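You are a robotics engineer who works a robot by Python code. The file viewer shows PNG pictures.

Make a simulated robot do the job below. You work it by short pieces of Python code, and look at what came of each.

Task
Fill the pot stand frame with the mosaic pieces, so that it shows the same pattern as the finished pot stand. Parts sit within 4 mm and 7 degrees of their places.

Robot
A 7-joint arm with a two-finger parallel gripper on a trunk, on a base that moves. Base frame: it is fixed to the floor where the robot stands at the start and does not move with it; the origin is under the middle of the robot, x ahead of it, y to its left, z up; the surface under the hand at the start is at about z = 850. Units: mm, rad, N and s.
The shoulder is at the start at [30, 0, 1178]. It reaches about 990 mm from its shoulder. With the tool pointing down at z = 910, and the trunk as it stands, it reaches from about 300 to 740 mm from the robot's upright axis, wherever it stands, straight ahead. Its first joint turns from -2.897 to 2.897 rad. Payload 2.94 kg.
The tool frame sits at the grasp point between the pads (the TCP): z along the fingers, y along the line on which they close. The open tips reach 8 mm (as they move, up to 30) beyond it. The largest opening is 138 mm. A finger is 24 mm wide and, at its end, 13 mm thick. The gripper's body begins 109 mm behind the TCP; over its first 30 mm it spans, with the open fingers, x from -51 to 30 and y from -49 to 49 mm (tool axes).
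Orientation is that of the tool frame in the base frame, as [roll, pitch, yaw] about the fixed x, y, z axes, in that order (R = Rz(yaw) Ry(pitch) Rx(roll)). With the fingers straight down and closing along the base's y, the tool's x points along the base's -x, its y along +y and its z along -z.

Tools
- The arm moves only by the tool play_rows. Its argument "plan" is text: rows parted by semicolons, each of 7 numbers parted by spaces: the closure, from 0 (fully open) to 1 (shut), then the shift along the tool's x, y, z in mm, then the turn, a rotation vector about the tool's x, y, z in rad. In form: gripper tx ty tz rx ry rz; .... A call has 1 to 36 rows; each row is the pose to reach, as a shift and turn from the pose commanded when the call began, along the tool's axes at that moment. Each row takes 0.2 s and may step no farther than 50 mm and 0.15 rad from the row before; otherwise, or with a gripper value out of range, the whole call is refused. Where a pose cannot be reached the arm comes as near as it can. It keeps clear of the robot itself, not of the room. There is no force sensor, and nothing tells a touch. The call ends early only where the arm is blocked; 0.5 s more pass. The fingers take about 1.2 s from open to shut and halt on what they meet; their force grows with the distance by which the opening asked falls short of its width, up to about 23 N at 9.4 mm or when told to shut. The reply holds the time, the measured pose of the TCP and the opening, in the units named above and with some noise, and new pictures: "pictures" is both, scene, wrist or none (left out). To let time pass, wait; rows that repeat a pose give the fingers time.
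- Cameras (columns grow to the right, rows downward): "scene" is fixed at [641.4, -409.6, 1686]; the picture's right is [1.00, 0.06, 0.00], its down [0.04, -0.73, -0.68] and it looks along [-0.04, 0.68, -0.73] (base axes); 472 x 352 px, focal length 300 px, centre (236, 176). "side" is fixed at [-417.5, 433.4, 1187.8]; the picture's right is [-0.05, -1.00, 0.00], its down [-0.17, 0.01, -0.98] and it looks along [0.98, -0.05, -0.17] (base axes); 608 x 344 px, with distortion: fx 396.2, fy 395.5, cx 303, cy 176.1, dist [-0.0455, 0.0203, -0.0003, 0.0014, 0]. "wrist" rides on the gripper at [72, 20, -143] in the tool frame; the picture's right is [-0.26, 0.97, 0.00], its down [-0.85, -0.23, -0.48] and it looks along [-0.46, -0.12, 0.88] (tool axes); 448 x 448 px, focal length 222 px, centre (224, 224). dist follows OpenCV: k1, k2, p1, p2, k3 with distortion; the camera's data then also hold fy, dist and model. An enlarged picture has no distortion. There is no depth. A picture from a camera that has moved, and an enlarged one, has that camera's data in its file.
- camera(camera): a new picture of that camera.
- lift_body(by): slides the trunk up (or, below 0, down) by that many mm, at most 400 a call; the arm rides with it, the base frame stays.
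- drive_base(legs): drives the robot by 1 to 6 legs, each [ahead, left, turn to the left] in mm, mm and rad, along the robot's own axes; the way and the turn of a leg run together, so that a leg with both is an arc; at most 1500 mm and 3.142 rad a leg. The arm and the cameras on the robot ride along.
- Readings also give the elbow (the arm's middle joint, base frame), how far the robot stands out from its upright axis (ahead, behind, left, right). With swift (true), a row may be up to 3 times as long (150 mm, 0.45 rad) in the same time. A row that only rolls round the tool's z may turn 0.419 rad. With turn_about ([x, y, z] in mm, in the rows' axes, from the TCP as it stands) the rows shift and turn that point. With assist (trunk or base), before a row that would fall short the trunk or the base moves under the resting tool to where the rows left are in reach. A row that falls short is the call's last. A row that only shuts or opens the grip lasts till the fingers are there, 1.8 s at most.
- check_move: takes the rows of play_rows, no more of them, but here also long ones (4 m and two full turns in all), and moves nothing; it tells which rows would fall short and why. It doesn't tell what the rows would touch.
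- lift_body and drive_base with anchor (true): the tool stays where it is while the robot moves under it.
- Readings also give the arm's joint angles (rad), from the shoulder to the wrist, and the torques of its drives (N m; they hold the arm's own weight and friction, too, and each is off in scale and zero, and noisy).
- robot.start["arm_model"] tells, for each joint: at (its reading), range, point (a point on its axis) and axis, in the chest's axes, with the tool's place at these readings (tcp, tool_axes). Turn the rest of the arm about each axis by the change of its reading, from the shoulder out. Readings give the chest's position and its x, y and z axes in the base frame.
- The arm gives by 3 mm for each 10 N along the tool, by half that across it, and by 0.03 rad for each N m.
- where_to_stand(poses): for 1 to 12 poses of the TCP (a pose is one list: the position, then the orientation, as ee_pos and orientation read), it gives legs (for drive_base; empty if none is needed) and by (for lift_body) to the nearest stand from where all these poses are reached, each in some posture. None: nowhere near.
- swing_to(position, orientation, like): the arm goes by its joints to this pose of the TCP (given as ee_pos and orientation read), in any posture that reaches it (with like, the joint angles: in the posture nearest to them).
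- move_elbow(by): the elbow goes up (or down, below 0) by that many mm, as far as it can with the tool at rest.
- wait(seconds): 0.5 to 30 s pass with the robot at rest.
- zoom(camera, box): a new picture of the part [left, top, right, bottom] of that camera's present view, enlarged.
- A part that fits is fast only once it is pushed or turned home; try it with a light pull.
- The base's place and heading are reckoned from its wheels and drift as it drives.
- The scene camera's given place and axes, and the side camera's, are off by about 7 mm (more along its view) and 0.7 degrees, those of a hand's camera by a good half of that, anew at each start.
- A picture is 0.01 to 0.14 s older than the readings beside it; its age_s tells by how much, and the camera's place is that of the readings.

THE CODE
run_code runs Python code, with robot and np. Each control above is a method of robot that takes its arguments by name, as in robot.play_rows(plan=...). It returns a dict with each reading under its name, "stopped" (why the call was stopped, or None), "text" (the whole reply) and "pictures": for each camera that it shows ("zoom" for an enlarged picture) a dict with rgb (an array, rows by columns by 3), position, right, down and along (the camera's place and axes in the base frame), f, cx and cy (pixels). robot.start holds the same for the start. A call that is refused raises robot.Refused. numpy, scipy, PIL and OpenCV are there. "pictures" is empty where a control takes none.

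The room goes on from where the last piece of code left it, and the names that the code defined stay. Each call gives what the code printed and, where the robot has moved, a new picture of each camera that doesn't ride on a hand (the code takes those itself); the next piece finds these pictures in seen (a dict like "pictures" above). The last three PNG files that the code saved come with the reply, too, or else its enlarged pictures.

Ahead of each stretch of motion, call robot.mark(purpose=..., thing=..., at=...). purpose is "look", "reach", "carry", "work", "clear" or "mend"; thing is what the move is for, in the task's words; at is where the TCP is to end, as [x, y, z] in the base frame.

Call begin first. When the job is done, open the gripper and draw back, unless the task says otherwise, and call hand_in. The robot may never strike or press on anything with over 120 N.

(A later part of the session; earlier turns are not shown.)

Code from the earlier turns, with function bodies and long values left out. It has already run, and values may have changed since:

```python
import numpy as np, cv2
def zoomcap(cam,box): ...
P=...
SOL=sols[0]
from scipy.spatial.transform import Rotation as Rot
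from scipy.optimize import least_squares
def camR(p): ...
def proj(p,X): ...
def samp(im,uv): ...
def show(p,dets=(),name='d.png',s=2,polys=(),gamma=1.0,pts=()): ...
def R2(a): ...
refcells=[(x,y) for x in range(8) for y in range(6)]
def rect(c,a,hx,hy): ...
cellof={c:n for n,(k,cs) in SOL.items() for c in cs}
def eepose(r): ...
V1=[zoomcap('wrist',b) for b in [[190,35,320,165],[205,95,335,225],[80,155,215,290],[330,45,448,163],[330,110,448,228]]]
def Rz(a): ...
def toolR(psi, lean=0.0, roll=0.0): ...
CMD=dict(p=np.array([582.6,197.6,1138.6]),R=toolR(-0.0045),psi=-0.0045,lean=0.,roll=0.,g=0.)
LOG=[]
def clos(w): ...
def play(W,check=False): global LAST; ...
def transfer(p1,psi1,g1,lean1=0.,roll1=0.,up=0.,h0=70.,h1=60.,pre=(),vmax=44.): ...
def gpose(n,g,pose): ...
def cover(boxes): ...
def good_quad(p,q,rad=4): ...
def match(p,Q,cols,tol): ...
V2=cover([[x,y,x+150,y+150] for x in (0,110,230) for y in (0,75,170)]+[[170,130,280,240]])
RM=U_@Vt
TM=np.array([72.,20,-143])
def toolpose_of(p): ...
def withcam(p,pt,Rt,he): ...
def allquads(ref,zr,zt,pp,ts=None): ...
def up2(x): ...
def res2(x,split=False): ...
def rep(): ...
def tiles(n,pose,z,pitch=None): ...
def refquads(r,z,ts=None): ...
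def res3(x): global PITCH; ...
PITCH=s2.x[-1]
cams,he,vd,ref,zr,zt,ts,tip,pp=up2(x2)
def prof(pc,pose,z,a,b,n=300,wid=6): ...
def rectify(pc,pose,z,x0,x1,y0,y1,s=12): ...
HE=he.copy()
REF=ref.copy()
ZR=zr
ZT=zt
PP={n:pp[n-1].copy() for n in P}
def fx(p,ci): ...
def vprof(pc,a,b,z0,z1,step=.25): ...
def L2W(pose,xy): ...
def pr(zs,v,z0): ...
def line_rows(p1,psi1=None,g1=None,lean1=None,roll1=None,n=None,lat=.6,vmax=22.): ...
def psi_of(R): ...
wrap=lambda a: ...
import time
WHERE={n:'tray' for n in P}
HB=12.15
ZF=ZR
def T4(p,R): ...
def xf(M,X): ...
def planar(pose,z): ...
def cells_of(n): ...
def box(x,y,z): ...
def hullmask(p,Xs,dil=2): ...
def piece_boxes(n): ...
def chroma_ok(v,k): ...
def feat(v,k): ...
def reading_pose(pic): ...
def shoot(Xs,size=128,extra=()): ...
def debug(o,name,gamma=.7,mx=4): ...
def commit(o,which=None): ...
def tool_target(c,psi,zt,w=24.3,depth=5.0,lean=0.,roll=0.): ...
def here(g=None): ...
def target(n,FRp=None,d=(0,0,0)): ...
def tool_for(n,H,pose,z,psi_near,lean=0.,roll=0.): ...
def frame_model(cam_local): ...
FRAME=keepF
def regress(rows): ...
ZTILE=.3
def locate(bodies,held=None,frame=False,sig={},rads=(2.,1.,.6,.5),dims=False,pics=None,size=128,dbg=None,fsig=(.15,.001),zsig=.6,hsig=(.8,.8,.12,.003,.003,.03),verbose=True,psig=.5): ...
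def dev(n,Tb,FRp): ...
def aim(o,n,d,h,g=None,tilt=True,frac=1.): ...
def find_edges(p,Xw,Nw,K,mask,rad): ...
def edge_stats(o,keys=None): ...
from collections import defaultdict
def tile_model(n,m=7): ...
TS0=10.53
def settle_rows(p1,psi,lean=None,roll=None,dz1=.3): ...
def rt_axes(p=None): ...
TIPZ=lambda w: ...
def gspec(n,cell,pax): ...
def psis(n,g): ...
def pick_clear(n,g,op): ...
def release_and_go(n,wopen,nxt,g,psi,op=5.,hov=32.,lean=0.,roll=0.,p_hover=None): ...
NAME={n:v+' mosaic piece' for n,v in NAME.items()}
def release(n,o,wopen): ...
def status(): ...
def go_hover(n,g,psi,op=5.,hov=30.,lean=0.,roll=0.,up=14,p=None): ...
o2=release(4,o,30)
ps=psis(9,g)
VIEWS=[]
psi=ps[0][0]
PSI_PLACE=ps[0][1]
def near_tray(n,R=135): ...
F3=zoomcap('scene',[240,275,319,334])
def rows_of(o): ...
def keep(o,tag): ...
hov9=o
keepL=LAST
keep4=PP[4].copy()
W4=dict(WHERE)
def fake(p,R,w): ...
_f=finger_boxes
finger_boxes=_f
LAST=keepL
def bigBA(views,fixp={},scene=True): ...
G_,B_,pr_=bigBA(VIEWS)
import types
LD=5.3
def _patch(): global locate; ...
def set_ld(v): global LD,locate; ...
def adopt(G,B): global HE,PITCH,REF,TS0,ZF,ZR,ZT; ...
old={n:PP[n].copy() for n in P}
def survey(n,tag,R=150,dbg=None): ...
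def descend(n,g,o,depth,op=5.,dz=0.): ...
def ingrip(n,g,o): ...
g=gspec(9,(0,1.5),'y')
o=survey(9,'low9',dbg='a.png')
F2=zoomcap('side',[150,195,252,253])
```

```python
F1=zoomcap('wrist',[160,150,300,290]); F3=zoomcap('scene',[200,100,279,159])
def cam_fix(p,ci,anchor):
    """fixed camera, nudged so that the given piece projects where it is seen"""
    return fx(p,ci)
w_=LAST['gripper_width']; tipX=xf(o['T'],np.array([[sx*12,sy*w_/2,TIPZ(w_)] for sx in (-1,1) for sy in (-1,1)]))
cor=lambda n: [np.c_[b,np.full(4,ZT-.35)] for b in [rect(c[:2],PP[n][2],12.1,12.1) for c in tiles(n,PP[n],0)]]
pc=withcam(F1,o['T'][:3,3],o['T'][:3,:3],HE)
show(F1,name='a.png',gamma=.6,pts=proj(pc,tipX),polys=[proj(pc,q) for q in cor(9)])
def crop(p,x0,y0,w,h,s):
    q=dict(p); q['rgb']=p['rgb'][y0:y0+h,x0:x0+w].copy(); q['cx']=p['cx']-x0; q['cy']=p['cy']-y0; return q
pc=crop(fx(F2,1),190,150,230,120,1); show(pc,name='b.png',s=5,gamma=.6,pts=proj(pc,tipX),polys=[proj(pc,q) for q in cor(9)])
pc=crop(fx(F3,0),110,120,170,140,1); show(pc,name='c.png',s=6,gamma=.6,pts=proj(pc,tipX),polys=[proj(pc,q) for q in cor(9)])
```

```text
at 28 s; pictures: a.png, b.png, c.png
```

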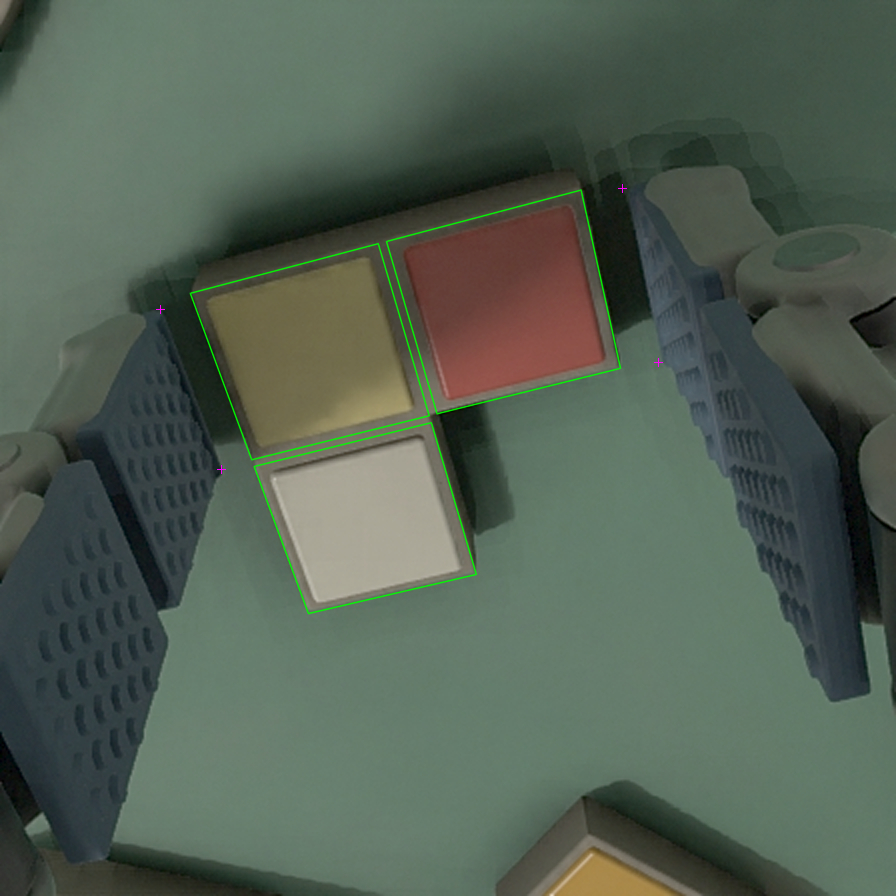

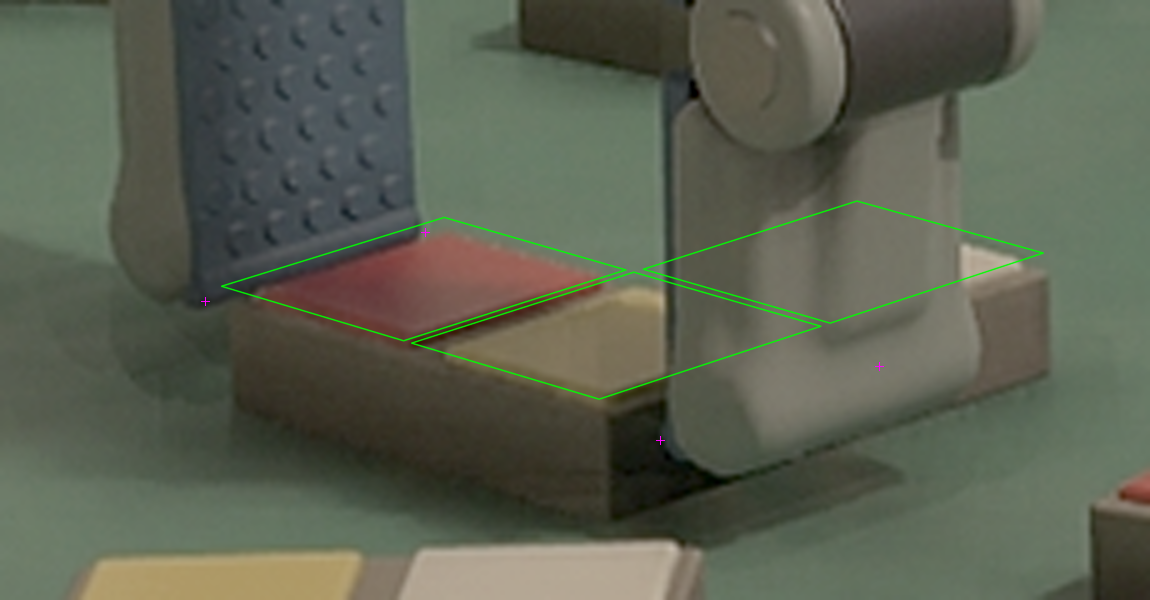

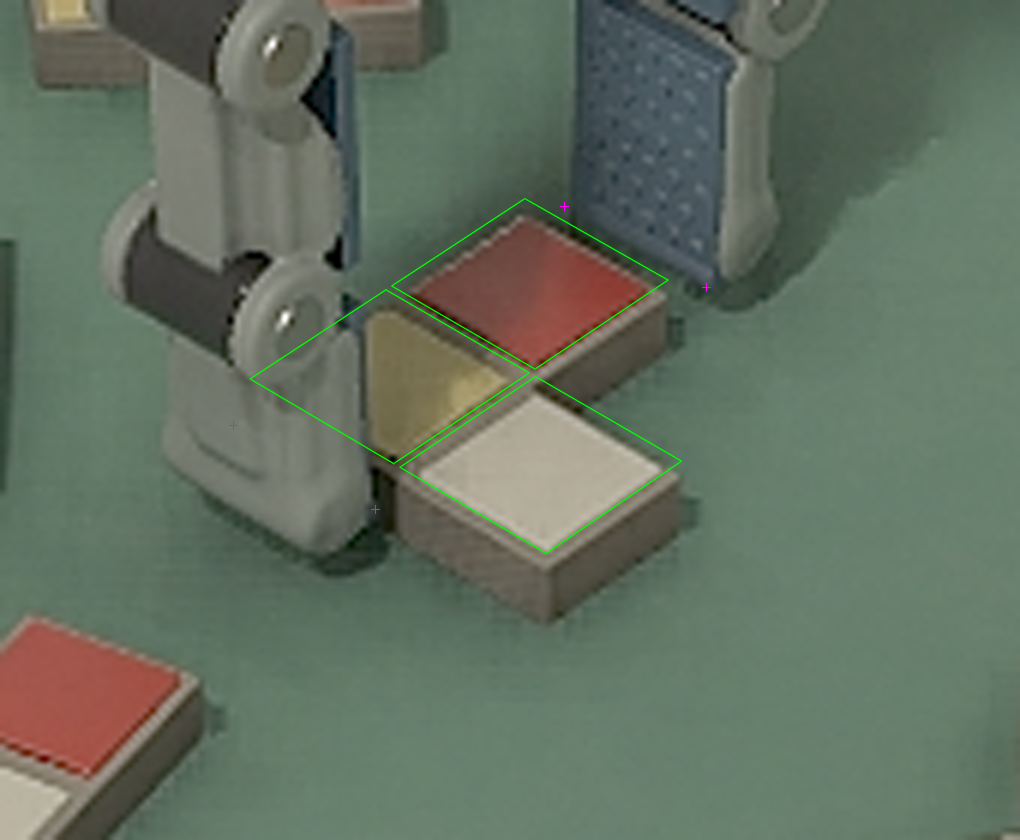

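```python
TIPZ=lambda w: float(np.interp(w,[0,24.6,33,38,49.5,60,74,138],[28.8,28.0,27.8,27.5,26.5,25.3,23.3,8]))
def grip(n,g,o,dz=0.,squeeze=7.):
    H,c=ingrip(n,g,o); W=[]
    if dz: W.append((CMD['p']+[0,0,dz],CMD['psi'],CMD['lean'],CMD['roll'],CMD['g']))
    W.append((CMD['p']+[0,0,dz],CMD['psi'],CMD['lean'],CMD['roll'],clos(g['w']-squeeze)))
    play(W)
    # the pads centre and square the piece; its height is that of the tray
    pe,Re=eepose(LAST); Tn=o['T'].copy(); Tn[2,3]+=dz; Tb=o['B'][n].copy()
    ey=Tn[:3,1]; e=Tb[:3,g['ax']]; da=wrap(2*(np.arctan2(ey[1],ey[0])-np.arctan2(e[1],e[0])))/2
    cw=xf(Tb,np.r_[g['c'],0][None])[0]; cn=cw-np.r_[ey[:2],0]*c[1]; Rn=Rz(da)@Tb[:3,:3]
    PP[n]=np.r_[(cn-Rn@np.r_[g['c'],0])[:2],np.arctan2(Rn[1,0],Rn[0,0])]
    o2=locate(near_tray(n,150),sig={**{m:(.2,.004) for m in P},n:(1.,.015)},rads=(1.5,.8,.6,.5)); H,c=ingrip(n,g,o2); keep(o2,'grip%d'%n); o2['rows'].pop(n,None)
    WHERE[n]='held'; return H,c,o2
H,c,og=grip(9,g,o,dz=-1.1)
F2=zoomcap('side',[150,195,252,253]); w_=LAST['gripper_width']; tipX=xf(og['T'],np.array([[sx*12,sy*w_/2,TIPZ(w_)] for sx in (-1,1) for sy in (-1,1)]))
pc=crop(fx(F2,1),190,150,230,120,1); show(pc,name='b.png',s=5,gamma=.6,pts=proj(pc,tipX),polys=[proj(pc,q) for q in cor(9)])
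F1=zoomcap('wrist',[160,150,300,290]);pc=withcam(F1,og['T'][:3,3],og['T'][:3,:3],HE)
show(F1,name='a.png',gamma=.6,pts=proj(pc,tipX),polys=[proj(pc,q) for q in cor(9)])
```

```text
grip point in tool [ 1.98  0.09 22.89] depth 3.61 skew 0.0
t 28.7 rows 2 cmd [551.1 649.  887.5] err [0.5 1.6 1. ] rot [ 2.5 -5.8 -3.8] w 49.7 q7 1.403 chest 1176.5 stopped None
fit {9: (79, 0.2), 13: (32, 0.09), 14: (55, 0.06), 8: (62, 0.11), 12: (37, 0.16), 10: (28, 0.12), 6: (109, 0.06)} 
  tool-read [-0.4  -0.61  0.38] [-0.4  1.1 -0.5] tool-cmd [0.44 0.13 1.38] [ 1.9 -3.  -3. ] 
  grip point in tool [ 1.53  0.47 22.1 ] depth 4.39 skew 0.1
at 29 s; pictures: scene, side, b.png, a.png
```

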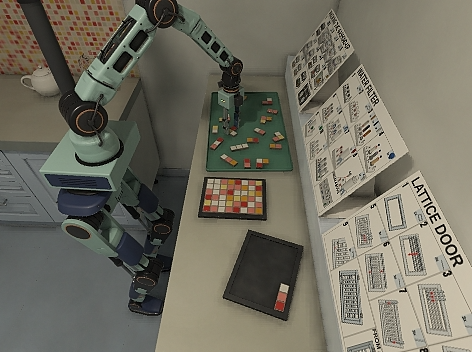

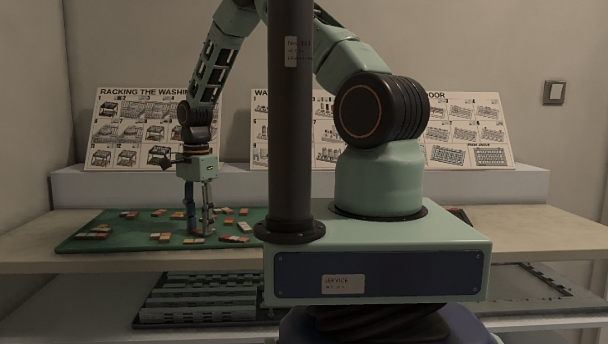

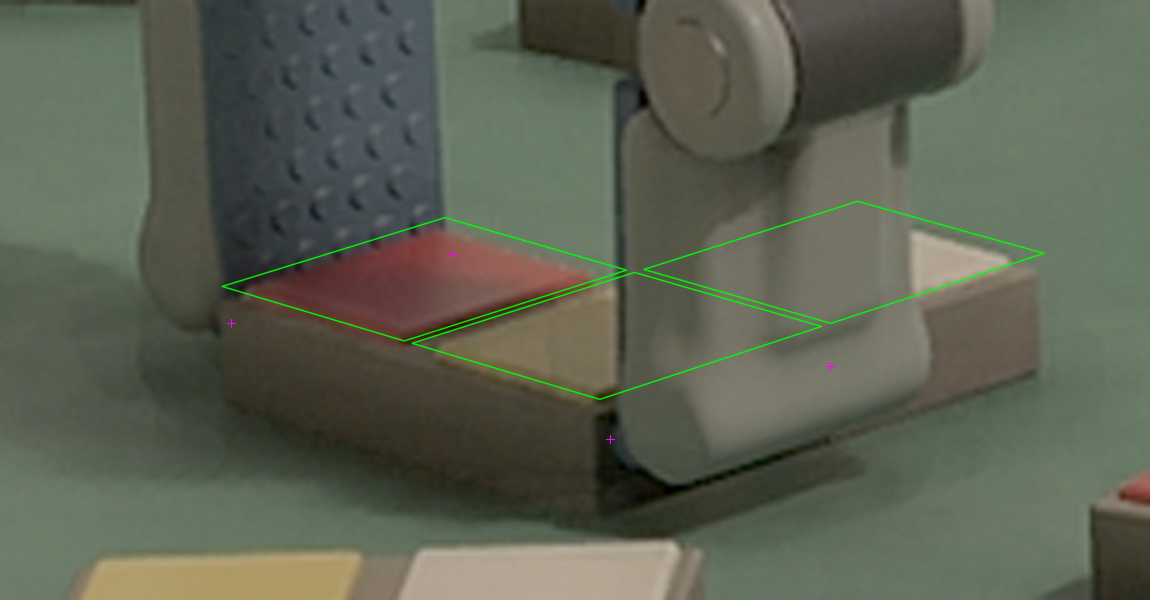

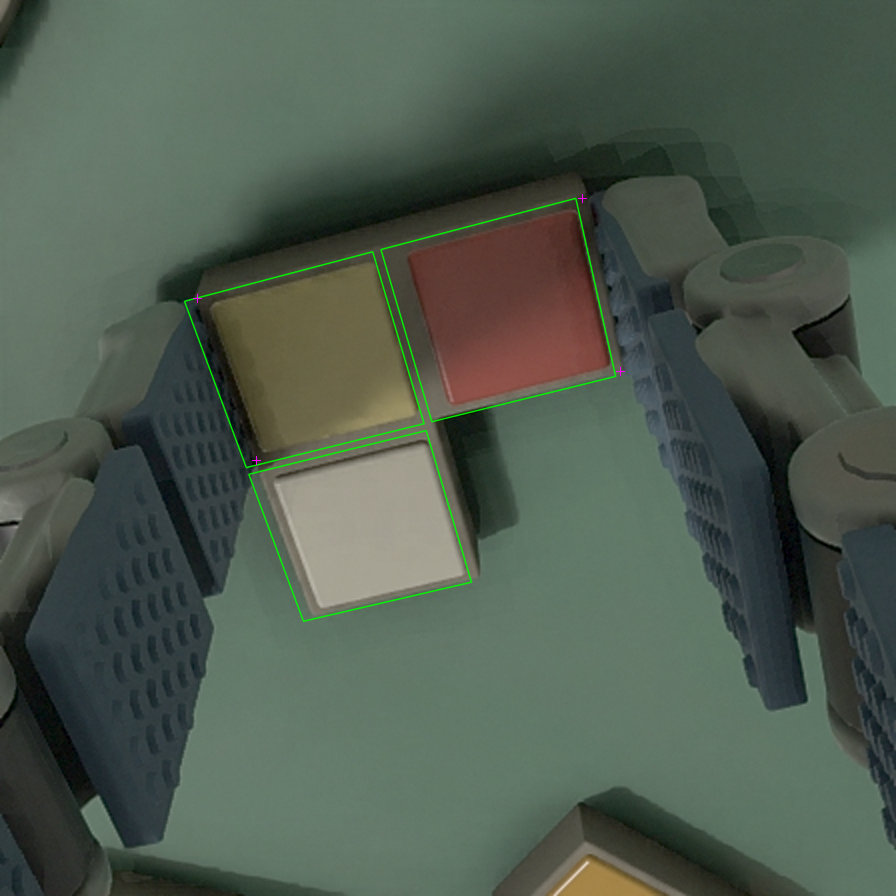

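```python
def placed(): return [m for m in P if WHERE[m]=='frame']
def look(n,H,hsig=(.3,.3,.1,.002,.002,.006),rads=(1.,.6,.5),dbg=None,tag=None,fsig=(.15,.001)):
    c=target(n)[:2]; bs=[m for m in placed() if np.linalg.norm(PP[m][:2]-c)<150]
    o=locate(bs,held=(n,H),frame=True,hsig=hsig,rads=rads,dbg=dbg,sig={m:(.5,.008) for m in bs},fsig=fsig)
    if tag: keep(o,tag)
    commit(o); FRAME['pose']=o['frame'].copy(); d,hh=dev(n,o['B']['h'],o['frame']); o['dev']=d; o['h']=hh
    status(); print(f"  HELD {n}: dx {d[0]:.2f} dy {d[1]:.2f} turn {np.degrees(d[2]):.2f} h {hh.round(2)}  gaps {gaps(n,o)}")
    return o
def gaps(n,o):
    """smallest gap from the held piece to each neighbour, by side, in the frame's axes"""
    Fi=np.linalg.inv(planar(o['frame'],0)); out={}
    def side(m,Tb,ci,d):
        k=SOL[m][0]; dl=R2(-k*np.pi/2)@d; t=np.array([-dl[1],dl[0]]); c=cells_of(m)[0][ci]
        return xf(Fi@Tb,np.array([np.r_[c+dl*HB+t*u,0] for u in (-HB,HB)]))[:,:2]@d
    for ci,c in enumerate(SOL[n][1]):
        for nm,d in (('-x',(-1,0)),('+x',(1,0)),('-y',(0,-1)),('+y',(0,1))):
            c2=(c[0]+d[0],c[1]+d[1]); m=cellof.get(c2); d=np.array(d,float)
            if m==n or (m and WHERE[m]!='frame'): continue
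            a=side(n,o['B']['h'],ci,d)
            b=np.abs(d)@[FRAME['a'],FRAME['b']] if m is None else -side(m,planar(PP[m],ZF),SOL[m][1].index(c2),-d)[::-1]
            key=nm+':'+(str(m) if m else 'rim'); out[key]=round(float(min(out.get(key,99),(b-a).min())),2)
    return out
HB=12.12
def carry(n,H,psi_near,d=(1.,1.,0),h=15.,lean=0.,roll=0.):
    p1,psi=tool_for(n,H,target(n,None,np.array(d,float)),ZF+h,psi_near,lean,roll)
    robot.mark(purpose='carry',thing=NAME[n],at=(p1-[0,0,h-3]).round(1).tolist())
    play(transfer(p1,psi,CMD['g'],lean,roll,up=14,h0=55,h1=50),check=True)
carry(9,H,PSI_PLACE,d=(.3,.8,0))
o=look(9,H,hsig=(.6,.6,.12,.003,.003,.012),rads=(2,1,.6,.5),dbg='a.png',tag='hovP9',fsig=(.5,.003))
def resid_table(o):
    E=defaultdict(list)
    for k,s_,r_,x_,n_ in edge_stats(o,['h']): E[(str(k),int(n_[0]),int(n_[1]),round(x_[0]/25.2),round(x_[1]/25.2))].append((s_,r_))
    print('; '.join(f"{k} n{len(v)} sl{np.median(v,0)[0]:.2f} r{np.median(v,0)[1]:.2f}" for k,v in E.items()))
resid_table(o)
```

```text
t 33.8 rows 23 cmd [699.7 -86.7 908.3] err [ 1.6 -0.6 -1.1] rot [-1.3 -4.4 -5.9] w 49.7 q7 -1.719 chest 1178.6 stopped None
fit {4: (45, 0.23), 'h': (320, 0.1), 'f': (384, 0.07)} 
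  tool-read [-0.36  0.98  1.09] [ 1.1 -1.   0.8] tool-cmd [ 1.11 -0.11 -0.43] [-0.4 -5.8 -3.6] ('held d', [-0.218, 0.157, 0.096, -0.001, -0.005, 0.002])
  placed: 4:(0.6,-0.6,-0.5) frame [699.422   2.829   1.293]
  HELD 9: dx 0.74 dy -0.13 turn -0.09 h [14.77 14.52 14.89]  gaps {'-x:rim': 1.39, '-y:4': 1.18}
('Y', 1, 0, 0, 0) n28 sl-0.47 r0.10; ('Y', 0, 1, 0, 0) n33 sl0.12 r0.08; ('Y', -1, 0, 0, 0) n33 sl0.34 r0.21; ('R', 1, 0, 0, 1) n36 sl-0.47 r0.20; ('B', 1, 0, 0, 1) n30 sl-0.48 r-0.13; ('R', -1, 0, 0, 1) n33 sl0.34 r0.16; ('R', 0, -1, 0, 1) n33 sl-0.09 r0.02; ('W', 1, 0, 1, 0) n22 sl-0.62 r0.06; ('W', 0, 1, 1, 0) n22 sl0.12 r0.02; ('W', -1, 0, 1, 0) n22 sl0.49 r-0.12; ('W', 0, -1, 1, 0) n22 sl-0.24 r0.08; ('B', 0, -1, 1, 0) n6 sl-0.25 r-0.08
at 34 s; pictures: scene, side, a.png
```

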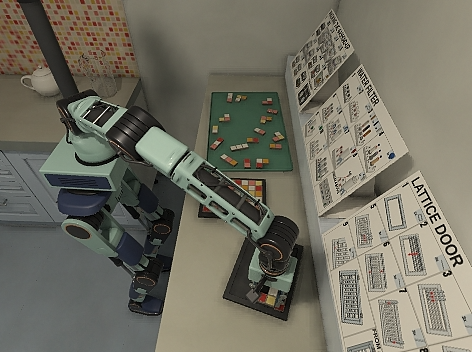

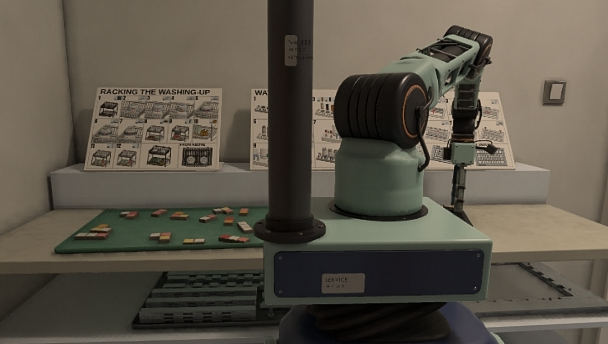

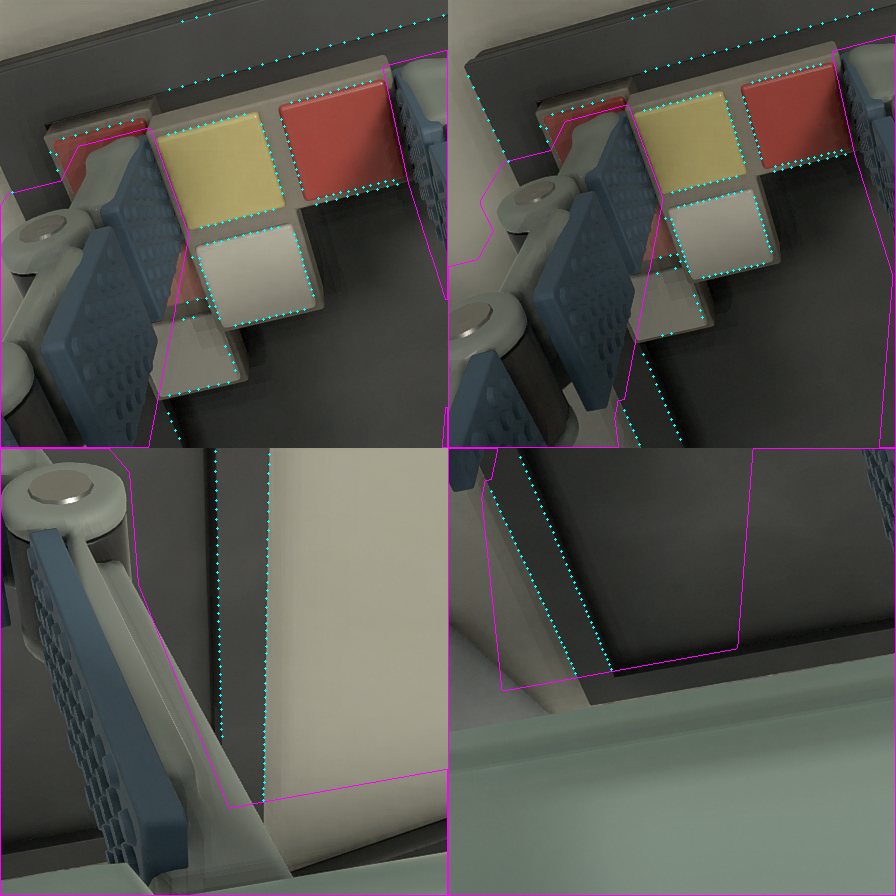

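```python
VIEWS[0]['rows'].pop('f',None)
t0=time.time(); G_,B_,pr_=bigBA(VIEWS); print([p for p in pr_ if p[1]=='f' or p[1]==4],time.time()-t0)
def frame_table(o):
    X,N,K,D=o['FM']; E=defaultdict(list)
    for pi,k,i,uv,nr in o['obs']:
        if k!='f': continue
        pc=withcam(o['pics'][pi],o['T'][:3,3],o['T'][:3,:3],HE); r=((uv-proj(pc,xf(o['B']['f'],X[i])))*nr).sum(1)
        for j,rr in zip(i,r): E[(int(N[j,0]),int(N[j,1]),int(D[j,2]),str(K[j]))].append(rr)
    print('; '.join(f"{k} n{len(v)} r{np.median(v):.2f}" for k,v in E.items()))
frame_table(o); print(LAST['ee_pos'],toolpose_of(o['pics'][0])[0])
```

```text
he0=-3.4211±0.342 he1=-2.0504±0.349 he2=0.1289±1.895 he3=-0.0015±0.001 he4=0.0008±0.001 he5=0.0014±0.001 pitch=25.2199±0.028 dpr=0.0001±0.001 ts=10.5063±0.012 hb=11.9277±0.020 zt=867.0122±1.901 zf=871.5795±1.912 zr=870.5181±1.916 ld=5.2907±0.247 a=100.5443±0.209 b=75.6010±0.152 lip=13.3169±0.033 fs=0.0000±0.000 cost 358.4
   V1 [0.09 0.29 0.38] [ 1.1 -0.7  1. ]
   V2 [ 0.02 -0.08 -0.15] [-0.4  1.2 -0.8]
   rel4 [-0.05 -0.74 -0.78] [-0.  -1.3  0.2]
   hov9 [-0.1   0.72 -0.4 ] [ 0.6  0.  -1.1]
   low9 [ 0.16 -0.64  0.65] [0.5 0.7 0.6]
   grip9 [-0.18 -0.38 -0.04] [ 0.6  0.2 -0.1]
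   hovP9 [0.05 0.74 0.33] [ 1.  -1.5  0.2]
[('V2', 4, 351, np.float64(0.06)), ('rel4', 4, 110, np.float64(0.05)), ('rel4', 'f', 354, np.float64(0.03)), ('hovP9', 4, 45, np.float64(0.11)), ('hovP9', 'f', 384, np.float64(0.06))] 15.885562419891357
(-1, 0, 0, '-') n101 r0.05; (-1, 0, 1, '+') n50 r-0.19; (0, -1, 0, '-') n53 r0.02; (0, -1, 1, '-') n48 r-0.06; (0, 1, 0, '-') n58 r-0.05; (0, 1, 1, '-') n74 r0.03
[701.3, -87.3, 907.2] [701.02778103 -88.33411295 906.28906039]
at 34 s; pictures: none, as the robot has not moved
```

```python
def find_edges(p,Xw,Nw,K,mask,rad):
    uv=proj(p,Xw); dn=proj(p,Xw+Nw)-uv; H,Wd=mask.shape
    dc=Xw-p['position']; depth=(dc@camR(p).T)[:,2]; sl=(dc*Nw).sum(1)/(dc@p['_up'])
    s=np.arange(-rad-1.9,rad+.91,.1); S=uv[:,None,:]+s[None,:,None]*dn[:,None,:]
    ins=(S.min((1,2))>2)&(S[...,0].max(1)<Wd-2)&(S[...,1].max(1)<H-2)&(depth>20)&((K!='B')|((sl<-.02)&(sl>-.45)&(rad<.7)))&(K!='+')&(np.isin(K,['-'])|(np.abs(sl)<1.1))
    idx=np.where(ins)[0]; E=(idx[:0],np.zeros((0,2)),np.zeros((0,2)))
    if not len(idx): return E
    S=S[idx]; keep=mask[S[...,1].astype(int),S[...,0].astype(int)].max(1)==0; idx=idx[keep]; S=S[keep]
    if not len(idx): return E
    Tw=np.cross(Nw[idx],p['_up']); dt=proj(p,Xw[idx]+Tw)-uv[idx]
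    v=np.mean([samp(p['_im'],S+o*dt[:,None,:]) for o in (-1,-.5,0,.5,1)],0); k=K[idx]; kk=k[:,None]
    isf=k=='-'; isb=k=='B'; r,g_,b=v[...,0],v[...,1],v[...,2]; lum=(r+g_)/2
    f=np.where(isf[:,None],-v.mean(-1),np.where((kk=='R')|(kk=='P'),r-g_,np.where(kk=='W',lum,np.where(kk=='B',r,r-b))))
    f=np.where((kk=='W'),np.minimum(f,1.04*f[:,:5].mean(1,keepdims=True)),f)
    g=f[:,:-6]-f[:,6:]; g[:,:14]=-1e3; g[:,-4:]=-1e3
    j=g.argmax(1); a=np.arange(len(j))
    for i in np.where(k=='W')[0]:
        c=np.where((g[i,1:-1]>=g[i,:-2])&(g[i,1:-1]>=g[i,2:])&(g[i,1:-1]>.11*f[i,:5].mean()))[0]
        if len(c): j[i]=c[0]+1
    jc=j+3; px=np.clip(np.round(np.linalg.norm(nrm0:=np.stack([dt[:,1],-dt[:,0]],1),axis=1)/np.abs((nrm0*dn[idx]).sum(1))*10*1.6),4,8).astype(int)
    lo=np.clip(jc-np.where(isf,px,np.where(isb,6,9)),0,len(s)-1); hi=np.clip(jc+np.where(isf,px,np.where(isb,5,7)),0,len(s)-1)
    fi=f[a,lo]; fo=f[a,hi]; half=(fi+fo)/2
    off=np.zeros(len(j)); okc=np.zeros(len(j),bool)
    for i in a:
        seg=f[i,lo[i]:hi[i]+1]-half[i]; c=np.where((seg[:-1]>0)&(seg[1:]<=0))[0]
        if len(c): c=c[-1]; off[i]=s[lo[i]+c]+.1*seg[c]/(seg[c]-seg[c+1]); okc[i]=True
    vi=v[a,np.clip(jc-16,0,None)]; vo=np.where(isb[:,None],v[a,lo],v[a,hi])
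    gro=(vo[:,1]/(vo[:,0]+1)>.72)&(vo[:,1]/(vo[:,0]+1)<1.12)&(vo[:,2]/(vo[:,0]+1)>.52)
    ok=okc&np.where(isf,(fi-fo>5)&(fo<1.25*fi),np.where(isb,gro&(fo<.7*fi),(fi-fo>9)&chroma_ok(vi,k)&gro&((k!='W')|((fi>1.14*fo)&(fo>.42*fi)))))&(np.abs(off)<=rad+.2)
    nrm=nrm0/np.linalg.norm(nrm0,axis=1)[:,None]; sc=(nrm*dn[idx]).sum(1); nrm=nrm/sc[:,None]
    return idx[ok],(uv[idx]+off[:,None]*dn[idx])[ok],nrm[ok]
def refit(v,**kw):
    global LAST,reading_pose
    keepL,rp,W_,P_,F_=LAST,reading_pose,dict(WHERE),{k:x.copy() for k,x in PP.items()},FRAME['pose'].copy()
    try:
        WHERE.update(v['where']); LAST=fake(*v['read'],v['w']); reading_pose=lambda pic:v['read']
        for n,p in v['poses'].items():
            if n!='ref': PP[n]=p.copy()
        if 'frame' in v: FRAME['pose']=v['frame'].copy()
        n=locate(list(v['poses']),held=(v['hn'],v['held']) if v['hn'] else None,frame='frame' in v,pics=v['pics'],rads=(1,.6,.5),verbose=False,fsig=(.5,.003),sig={m:(.6,.01) for m in P},**kw)
        keep(n,v['tag']); VIEWS.pop(); n['cmd']=v['cmd']
        for k in list(n['rows']):
            if k not in v['rows']: n['rows'].pop(k)
        return n
    finally:
        LAST,reading_pose=keepL,rp; WHERE.update(W_); PP.update(P_); FRAME['pose']=F_
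adopt(G_,B_)
VIEWS[:]=[VIEWS[0]]+[refit(v) for v in VIEWS[1:]]
G_,B_,pr_=bigBA(VIEWS); print(pr_); adopt(G_,B_)
H=o['held']; o=look(9,H,hsig=(.6,.6,.12,.003,.003,.012),fsig=(.5,.003)); frame_table(keep(o,'x')); VIEWS.pop(); resid_table(o)
```

```text
he0=-3.4028±0.343 he1=-2.0263±0.350 he2=-0.0600±1.895 he3=-0.0014±0.001 he4=0.0008±0.001 he5=0.0017±0.001 pitch=25.2192±0.028 dpr=0.0001±0.001 ts=10.5051±0.012 hb=11.9395±0.020 zt=867.2097±1.901 zf=871.6258±1.918 zr=870.6897±1.916 ld=5.2681±0.249 a=100.8823±1.859 b=75.7313±0.176 lip=13.3122±0.036 fs=0.0000±0.000 cost 321.2
   V1 [0.04 0.3  0.34] [ 1.2 -0.7  1.2]
   V2 [ 0.04 -0.07 -0.18] [-0.6  1.3 -0.8]
   rel4 [ 0.17 -0.05 -0.74] [ 0.  -1.3  0.1]
   hov9 [-0.09  0.72 -0.4 ] [ 0.5  0.  -1.1]
   low9 [ 0.16 -0.64  0.65] [0.3 0.8 0.6]
   grip9 [-0.17 -0.39 -0.03] [ 0.5  0.4 -0.1]
   hovP9 [-0.18  0.05  0.35] [ 1.3 -1.3 -0.1]
[('V1', 'ref', 895, np.float64(0.07)), ('V1', 16, 89, np.float64(0.11)), ('V1', 17, 132, np.float64(0.09)), ('V1', 18, 77, np.float64(0.07)), ('V1', 14, 107, np.float64(0.09)), ('V1', 13, 20, np.float64(1.17)), ('V1', 15, 49, np.float64(0.09)), ('V2', 10, 152, np.float64(0.09)), ('V2', 13, 42, np.float64(0.06)), ('V2', 9, 60, np.float64(0.1)), ('V2', 11, 46, np.float64(0.06)), ('V2', 7, 300, np.float64(0.05)), ('V2', 6, 179, np.float64(0.06)), ('V2', 4, 328, np.float64(0.05)), ('V2', 1, 145, np.float64(0.11)), ('V2', 2, 41, np.float64(0.06)), ('rel4', 4, 55, np.float64(0.04)), ('rel4', 'f', 336, np.float64(0.02)), ('hov9', 9, 126, np.float64(0.08)), ('hov9', 12, 62, np.float64(0.17)), ('hov9', 14, 77, np.float64(0.09)), ('hov9', 8, 115, np.float64(0.09)), ('hov9', 13, 30, np.float64(0.09)), ('hov9', 6, 125, np.float64(0.06)), ('hov9', 7, 80, np.float64(0.06)), ('low9', 9, 100, np.float64(0.17)), ('low9',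 13, 31, np.float64(0.03)), ('low9', 14, 67, np.float64(0.09)), ('low9', 8, 64, np.float64(0.15)), ('low9', 12, 26, np.float64(0.14)), ('low9', 6, 109, np.float64(0.07)), ('grip9', 13, 33, np.float64(0.11)), ('grip9', 14, 54, np.float64(0.07)), ('grip9', 8, 63, np.float64(0.13)), ('grip9', 12, 38, np.float64(0.2)), ('grip9', 10, 29, np.float64(0.04)), ('grip9', 6, 109, np.float64(0.07)), ('hovP9', 4, 39, np.float64(0.12)), ('hovP9', 'f', 230, np.float64(0.05))]
fit {4: (41, 0.1), 'h': (300, 0.08), 'f': (223, 0.05)} 
  tool-read [-0.09  0.03  0.36] [ 1.1 -0.9  0. ] tool-cmd [ 1.39 -1.06 -1.16] [-0.4 -5.7 -4.4] ('held d', [0.406, -0.349, 0.138, 0.0, -0.005, -0.003])
  placed: 4:(-0.6,-0.5,-0.5) frame [700.615   2.836   1.291]
  HELD 9: dx -0.03 dy -0.09 turn -0.20 h [13.72 13.48 13.97]  gaps {'-x:rim': 0.39, '-y:4': 1.08}
(0, -1, 0, '-') n51 r0.00; (0, -1, 1, '-') n45 r-0.03; (0, 1, 0, '-') n57 r-0.03; (0, 1, 1, '-') n70 r0.03
('Y', 1, 0, 0, 0) n33 sl-0.46 r0.08; ('Y', 0, 1, 0, 0) n33 sl0.12 r0.06; ('Y', -1, 0, 0, 0) n33 sl0.33 r0.27; ('R', 1, 0, 0, 1) n39 sl-0.46 r0.11; ('R', -1, 0, 0, 1) n36 sl0.33 r0.27; ('R', 0, -1, 0, 1) n33 sl-0.09 r0.02; ('W', 1, 0, 1, 0) n22 sl-0.61 r0.05; ('W', 0, 1, 1, 0) n22 sl0.12 r0.05; ('W', -1, 0, 1, 0) n22 sl0.49 r-0.11; ('W', 0, -1, 1, 0) n22 sl-0.24 r0.11; ('B', 0, -1, 1, 0) n5 sl-0.25 r-0.09
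at 34 s; pictures: 254_zoom.png, 255_zoom.png, 257_zoom.png
```

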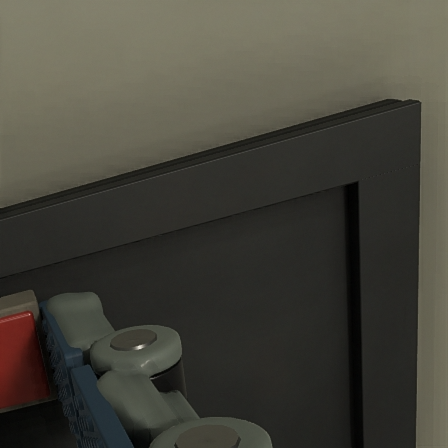

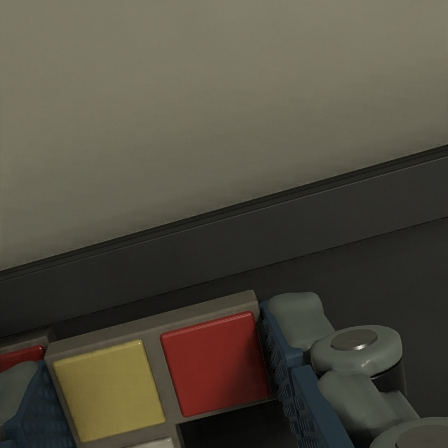

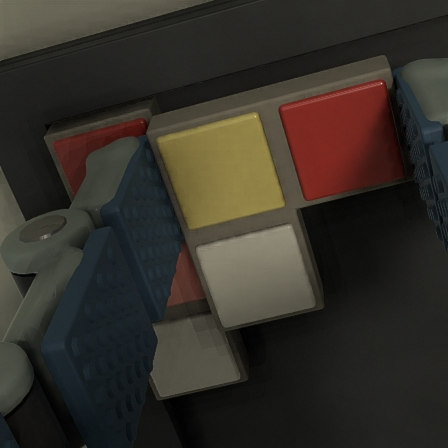

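```python
_fe=find_edges
def find_edges(p,Xw,Nw,K,mask,rad):
    if K[0] not in '+-': return _fe(p,Xw,Nw,K,mask,rad)
    uv=proj(p,Xw); dn=proj(p,Xw+Nw)-uv; dt=proj(p,Xw+np.cross(Nw,p['_up']))-uv; H,Wd=mask.shape
    depth=((Xw-p['position'])@camR(p).T)[:,2]; n=np.stack([dt[:,1],-dt[:,0]],1); n/=np.linalg.norm(n,axis=1)[:,None]; sc=(n*dn).sum(1); n*=np.sign(sc)[:,None]; sc=np.abs(sc)
    R_=max(2.,rad*4); s=np.arange(-R_-2.5,R_+2.51,.25); S=uv[:,None,:]+s[None,:,None]*n[:,None,:]
    idx=np.where((S.min((1,2))>6)&(S[...,0].max(1)<Wd-6)&(S[...,1].max(1)<H-6)&(depth>20)&(K=='-'))[0]; E=(idx[:0],np.zeros((0,2)),np.zeros((0,2)))
    if not len(idx): return E
    S=S[idx]; kp=mask[S[...,1].astype(int),S[...,0].astype(int)].max(1)==0; idx=idx[kp]; S=S[kp]
    if not len(idx): return E
    f=np.mean([samp(p['_im'],S+o*dt[idx][:,None,:]) for o in np.linspace(-1.4,1.4,9)],0).mean(-1)
    g=f[:,6:]-f[:,:-6]; g[:,:5]=-1e3; g[:,-5:]=-1e3; jc=g.argmax(1)+3; a=np.arange(len(idx)); off=np.zeros(len(idx)); ok=np.zeros(len(idx),bool)
    for i in a:
        lo=jc[i]-8+f[i,jc[i]-8:jc[i]].argmin(); hi=jc[i]+8; fi,fo=f[i,lo],f[i,hi]; seg=f[i,lo:hi+1]-(fi+fo)/2; c=np.where((seg[:-1]<0)&(seg[1:]>=0))[0]
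        if len(c) and fo-fi>3.5 and fo>1.12*fi: c=c[0]; off[i]=s[lo+c]+.25*seg[c]/(seg[c]-seg[c+1]); ok[i]=True
    return idx[ok],(uv[idx]+off[:,None]*n[idx])[ok],(n/sc[:,None])[idx][ok]
FRAME.update(a=100.7); FRAME['pose'][:2]=[699.5,2.9]
for v in VIEWS:
    if 'frame' in v and v['tag']!='V1': v['frame']=FRAME['pose'].copy()
def refit2(v):
    global locate
    L=locate; locate=lambda *a,**k: L(*a,**{**k,'rads':(2,1,.6,.5)})
    try: return refit(v)
    finally: locate=L
VIEWS[:]=[refit2(v) if ('frame' in v and v['tag']!='V1') else v for v in VIEWS]; VIEWS[0]['rows'].pop(13,None)
for v in VIEWS:
    if 'frame' in v and v['tag']!='V1': frame_table(v)
G_,B_,pr_=bigBA(VIEWS); adopt(G_,B_)
o=look(9,o['held'],hsig=(.6,.6,.12,.003,.003,.012),fsig=(.5,.003),dbg='a.png'); frame_table(keep(o,'x')); VIEWS.pop(); print(o['held'].round(3))
```

```text
(-1, 0, 0, '-') n58 r0.00; (0, -1, 0, '-') n77 r0.02; (0, -1, 1, '-') n71 r-0.02; (0, 1, 0, '-') n64 r-0.00; (0, 1, 1, '-') n66 r-0.00
(-1, 0, 0, '-') n98 r0.00; (0, -1, 0, '-') n49 r0.02; (0, -1, 1, '-') n43 r-0.04; (0, 1, 0, '-') n58 r-0.03; (0, 1, 1, '-') n71 r0.03
he0=-3.4256±0.342 he1=-2.0278±0.350 he2=-0.1222±1.895 he3=-0.0014±0.001 he4=0.0007±0.001 he5=0.0011±0.001 pitch=25.2214±0.029 dpr=0.0001±0.001 ts=10.5060±0.012 hb=11.9410±0.020 zt=867.2530±1.901 zf=871.7224±1.913 zr=870.7306±1.918 ld=5.3008±0.248 a=101.0084±1.858 b=75.7397±0.158 lip=13.3087±0.034 fs=0.0000±0.000 cost 318.2
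   V1 [0.08 0.29 0.37] [ 1.  -0.6  0.4]
   V2 [ 0.03 -0.07 -0.18] [-0.6  1.4 -0.7]
   rel4 [-0.02 -0.72 -0.78] [ 0.2 -0.9  0.3]
   hov9 [-0.1   0.72 -0.4 ] [ 0.4  0.1 -1. ]
   low9 [ 0.15 -0.64  0.65] [0.2 0.9 0.8]
   grip9 [-0.18 -0.38 -0.03] [0.4 0.5 0. ]
   hovP9 [0.01 0.72 0.37] [ 1.4 -1.3  0.1]
fit {4: (40, 0.11), 'h': (300, 0.11), 'f': (317, 0.03)} 
  tool-read [0.03 0.47 0.38] [ 1.2 -1.   0.1] tool-cmd [ 1.5  -0.62 -1.14] [-0.3 -5.8 -4.3] ('held d', [-0.002, 0.054, 0.098, 0.001, -0.003, 0.001])
  placed: 4:(0.7,-0.4,-0.5) frame [700.28    2.069   1.292]
  HELD 9: dx 1.24 dy -0.07 turn -0.19 h [13.75 13.53 14.08]  gaps {'-x:rim': 1.78, '-y:4': 1.08}
(-1, 0, 0, '-') n98 r0.00; (0, -1, 0, '-') n48 r0.01; (0, -1, 1, '-') n43 r-0.03; (0, 1, 0, '-') n58 r-0.03; (0, 1, 1, '-') n70 r0.02
[[ -1.      0.001   0.012   1.329]
 [  0.001   1.      0.003 -12.288]
 [ -0.012   0.003  -1.     21.727]
 [  0.      0.      0.      1.   ]]
at 34 s; pictures: a.png
```

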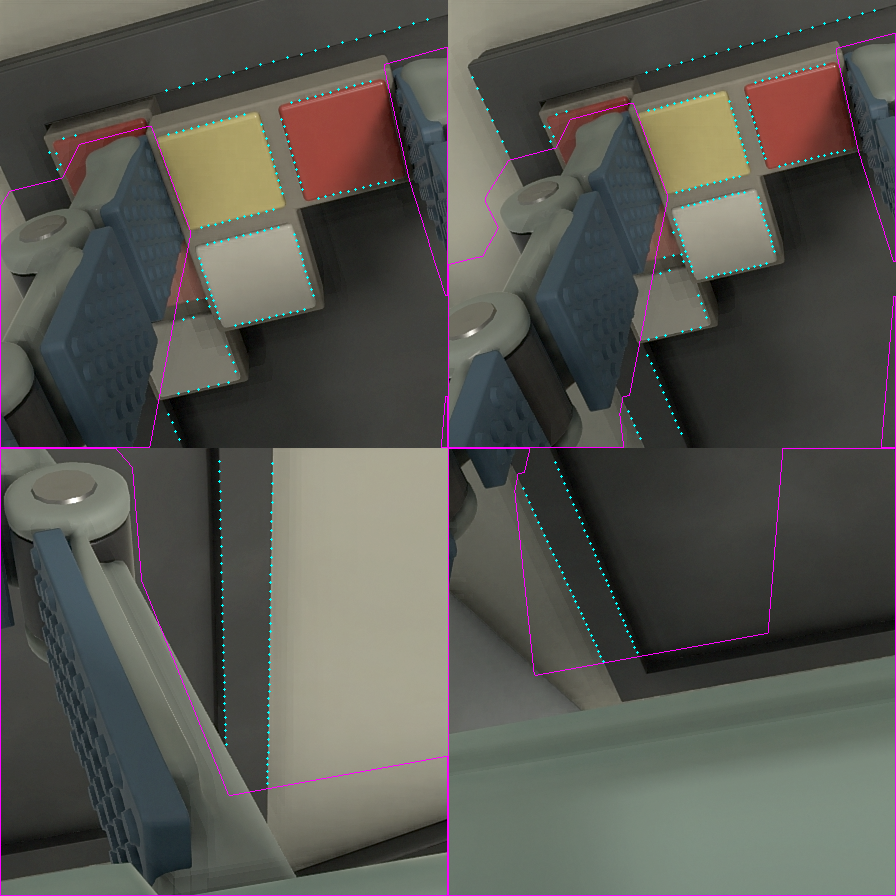

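```python
_TZ=TIPZ; TIPZ=lambda w:_TZ(w)+HE[2]-.477
def lower(o,n,d_in,d_goal,h,tilt=False):
    pa,psi,lean,roll=aim(o,n,np.array(d_in,float),h,tilt=tilt); pb=aim(o,n,np.array(d_goal,float),h,tilt=tilt)[0]
    z0=CMD['p'][2]; D=z0-pa[2]; g=CMD['g']; W=[]
    for f,l in ((.1,.8),(.35,1),(.7,1),(.95,1)): W.append((np.r_[CMD['p'][:2]+(pa-CMD['p'])[:2]*l,z0-D*f],CMD['psi']+(psi-CMD['psi'])*l,lean,roll,g))
    if np.linalg.norm(pb-pa)>.05: W+=[((pa+pb)/2,psi,lean,roll,g),(pb,psi,lean,roll,g)]
    else: W+=[(pb,psi,lean,roll,g)]
    return play(W)
H=o['held'].copy()
lower(o,9,(.9,.2,0),(.1,-.85,0),5.3)
o=look(9,H,dbg='a.png',tag='lowP9')
```

```text
t 35.0 rows 6 cmd [700.1 -88.1 900. ] err [-0.1  1.6 -0.7] rot [-0.5  1.8 -0.2] w 49.7 q7 -1.723 chest 1178.6 stopped None
fit {4: (36, 0.22), 'h': (311, 0.1), 'f': (331, 0.03)} 
  tool-read [ 0.25  0.56 -0.44] [ 0.6 -1.  -0.9] tool-cmd [ 0.13  1.58 -1.02] [-0.6 -0.4 -1.6] ('held d', [-0.024, 0.008, 0.047, 0.0, -0.001, 0.0])
  placed: 4:(0.7,-0.4,-0.6) frame [700.263   2.024   1.292]
  HELD 9: dx 1.83 dy 1.23 turn 0.16 h [5.62 5.54 5.93]  gaps {'-x:rim': 2.36, '-y:4': 2.15}
at 35 s; pictures: scene, side, a.png
```

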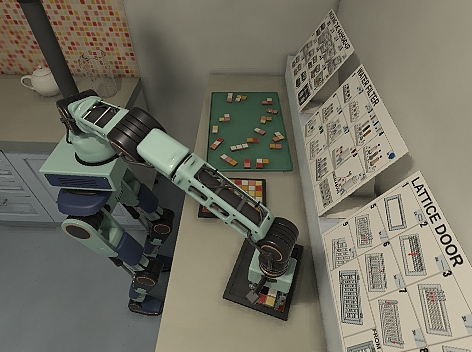

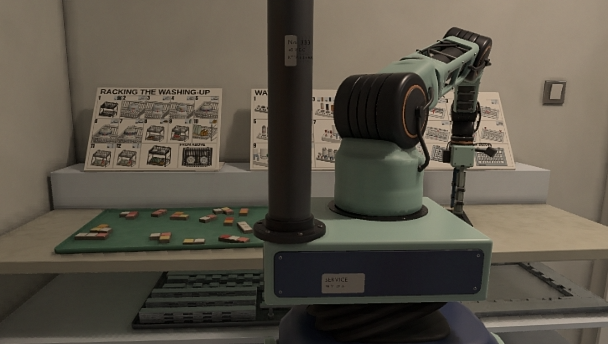

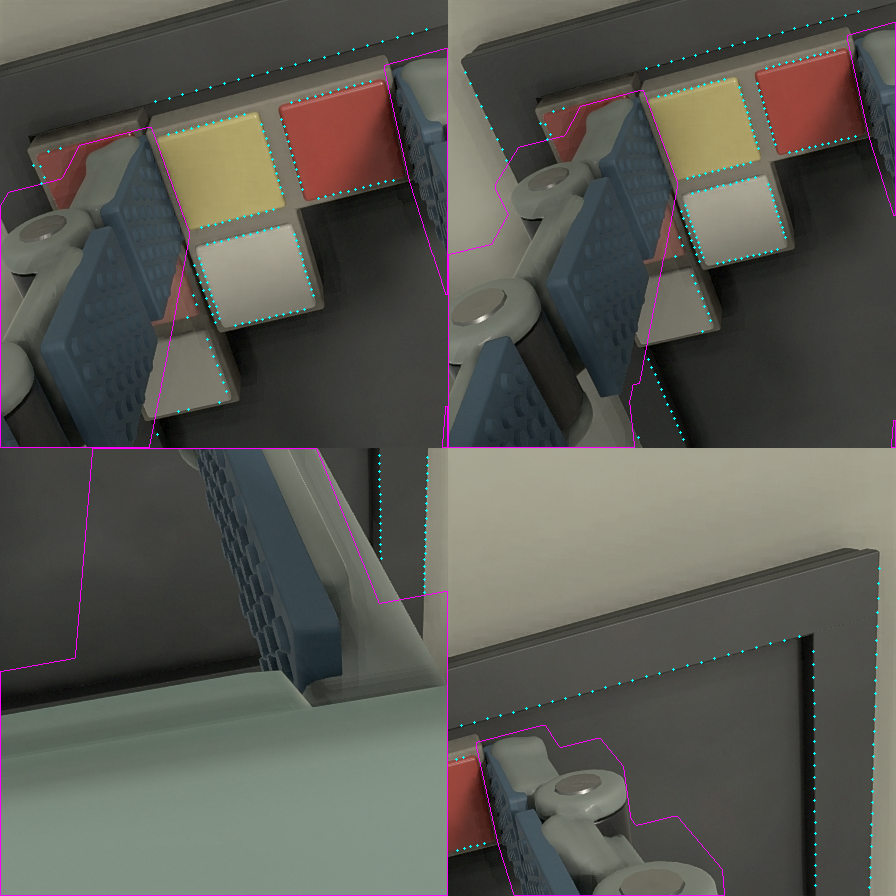

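```python
AM=robot.start['arm_model']
def fk(q):
    R=np.eye(3); t=np.zeros(3); ax=[];pt=[]
    for j in range(7):
        a=R@np.array(AM['axis'][j]); a/=np.linalg.norm(a); p=R@np.array(AM['point'][j])+t; ax.append(a); pt.append(p)
        Rj=Rot.from_rotvec(a*(q[j]-AM['at'][j])).as_matrix(); R=Rj@R; t=Rj@(t-p)+p
    p=R@np.array(AM['tcp'])+t; Rt=R@np.array(AM['tool_axes']).T
    J=np.array([np.r_[np.cross(a,p-c),a] for a,c in zip(ax,pt)]).T
    return p,Rt,J
prev=None
for c,r_ in LOG:
    q=np.array(r_['joint angles']); p,Rt,J=fk(q); pw=Rz(-.0041)@p+[120.3,293,r_['chest position'][2]]
    e=np.r_[np.array(r_['ee_pos'])-c['p'],Rot.from_matrix(eepose(r_)[1]@c['R'].T).as_rotvec()]
    ef=np.r_[pw-c['p'],Rot.from_matrix(Rz(-.0041)@Rt@c['R'].T).as_rotvec()]
    A_=rt_axes(c['p']); dq=np.linalg.solve(np.delete(J,2,1),ef)
    print(r_['t'],'dcmd rt',(A_@(c['p']-prev['p'])[:2]).round(1) if prev else '',(c['p']-prev['p'])[2].round(1) if prev else '','| err rt',(A_@e[:2]).round(1),'fk',(A_@ef[:2]).round(1),ef[2].round(1),'tilt',(A_@ef[3:5]*1e3).round(1),(ef[5]*1e3).round(1),'| q',q,'tq',r_['joint torques'])
    prev=c
```

```text
7.0 dcmd rt   | err rt [ 1.4 -0.4] fk [-0.8  0.3] 0.2 tilt [-3.1  3.4] 3.7 | q [-0.665  1.072  0.365  0.93  -0.347  1.194 -0.155] tq [-0.54, -22.69, 1.23, -5.78, 0.16, -0.04, 0.14]
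8.4 dcmd rt [2.9 4.2] -60.7 | err rt [ 1.2 -0.1] fk [-1.6  0. ] -0.6 tilt [ 1.3 -1.1] 0.8 | q [-0.677  1.162  0.346  0.932 -0.356  1.096 -0.138] tq [-1.1, -23.2, 1.81, -5.01, 0.08, -0.12, 0.19]
11.3 dcmd rt [-31.5 -69.7] 0.6 | err rt [0.1 0.1] fk [-1.2  0.5] -1.0 tilt [-2.8  2.6] 4.9 | q [-0.564  1.042  0.302  1.173 -0.319  0.974 -0.04 ] tq [-0.61, -22.07, 1.5, -4.92, 0.13, -0.09, 0.17]
12.5 dcmd rt [0. 0.] 0.0 | err rt [0.1 0.1] fk [-1.2  0.5] -1.0 tilt [-2.8  2.6] 4.9 | q [-0.564  1.042  0.302  1.173 -0.319  0.974 -0.04 ] tq [-0.73, -21.95, 1.27, -5.34, 0.2, -0.03, 0.21]
17.7 dcmd rt [ 500.7 -613.4] 18.4 | err rt [1.  1.8] fk [0.4 0.5] 0.7 tilt [-4.   1.2] -3.7 | q [ 0.656  1.283  0.368  0.614 -0.372  1.285 -1.737] tq [-0.88, -24.68, 1.08, -5.9, -0.01, -0.08, 0.14]
18.9 dcmd rt [-0.  -2.8] -10.7 | err rt [0.4 0.6] fk [ 0.3 -0. ] 0.5 tilt [-5.2  0.5] -3.7 | q [ 0.661  1.297  0.368  0.618 -0.377  1.267 -1.763] tq [-1.3, -23.44, 1.36, -5.9, 0.2, 0.01, 0.13]
19.9 dcmd rt [0.7 1.1] -5.4 | err rt [-0.3  0.7] fk [-1.5 -1.4] 0.5 tilt [-4.3  0.4] -1.0 | q [ 0.663  1.299  0.365  0.63  -0.375  1.253 -1.744] tq [-1.82, -23.36, 1.57, -5.37, 0.21, -0.12, 0.14]
20.6 dcmd rt [1.3 0.8] 0.3 | err rt [-1.1  0.5] fk [-1.7 -1. ] 0.3 tilt [-1.7  1.2] 3.9 | q [ 0.66   1.307  0.367  0.613 -0.374  1.262 -1.747] tq [-2.1, -22.47, 1.14, -5.4, 0.17, -0.07, 0.2]
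21.3 dcmd rt [ 2.1 -1.2] -0.5 | err rt [-1.6  2.6] fk [-1.9 -0. ] 0.2 tilt [-0.6  5.1] -0.0 | q [ 0.653  1.326  0.365  0.571 -0.37   1.286 -1.747] tq [-0.64, -23.53, 0.58, -6.02, -0.29, -1.24, 0.18]
22.0 dcmd rt [0. 0.] 0.0 | err rt [-0.7 -0.3] fk [ 0.1 -1.4] 1.0 tilt [ 1.7 -2. ] 0.8 | q [ 0.656  1.326  0.367  0.569 -0.37   1.281 -1.751] tq [-1.04, -23.14, 1.0, -4.74, 0.2, 0.14, 0.22]
27.0 dcmd rt [313.2 684.2] 26.1 | err rt [-0.5  0.7] fk [-0.8  0.4] -0.5 tilt [-1.2 -4.6] -1.2 | q [-0.733  0.737  0.     1.646 -0.002  0.754  1.408] tq [-0.77, -18.52, -0.61, -4.44, 0.37, -0.09, 0.05]
28.0 dcmd rt [ 1.2 -0.3] -29.4 | err rt [ 0.4 -0.6] fk [-1.1 -1.5] -0.2 tilt [ 0.1 -3.6] -2.4 | q [-0.728  0.794  0.     1.641  0.     0.703  1.401] tq [-0.47, -19.58, -0.84, -4.57, 0.19, -0.08, 0.11]
28.7 dcmd rt [0. 0.] -1.1 | err rt [1.4 0.9] fk [-0.2 -1. ] -0.2 tilt [-1.3 -3.6] -2.7 | q [-0.731  0.798 -0.002  1.637  0.     0.703  1.403] tq [-1.07, -18.58, -0.59, -4.58, 0.19, -0.1, 0.09]
33.8 dcmd rt [ 527.6 -533.9] 20.7 | err rt [1.7 0.4] fk [ 1.1 -2.4] 0.4 tilt [ 2.  -5.6] -5.5 | q [ 0.777  1.15   0.405  0.913 -0.405  1.138 -1.719] tq [-0.93, -23.66, 1.23, -5.26, 0.11, -0.08, 0.25]
35.0 dcmd rt [ 1.1 -0.9] -8.2 | err rt [-1.   1.2] fk [-0.9 -1.1] 0.2 tilt [-1.5 -2.2] -1.6 | q [ 0.773  1.162  0.4    0.913 -0.408  1.129 -1.723] tq [-1.12, -22.72, 2.09, -5.37, 0.17, -0.02, 0.12]
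at 35 s; pictures: none, as the robot has not moved
```

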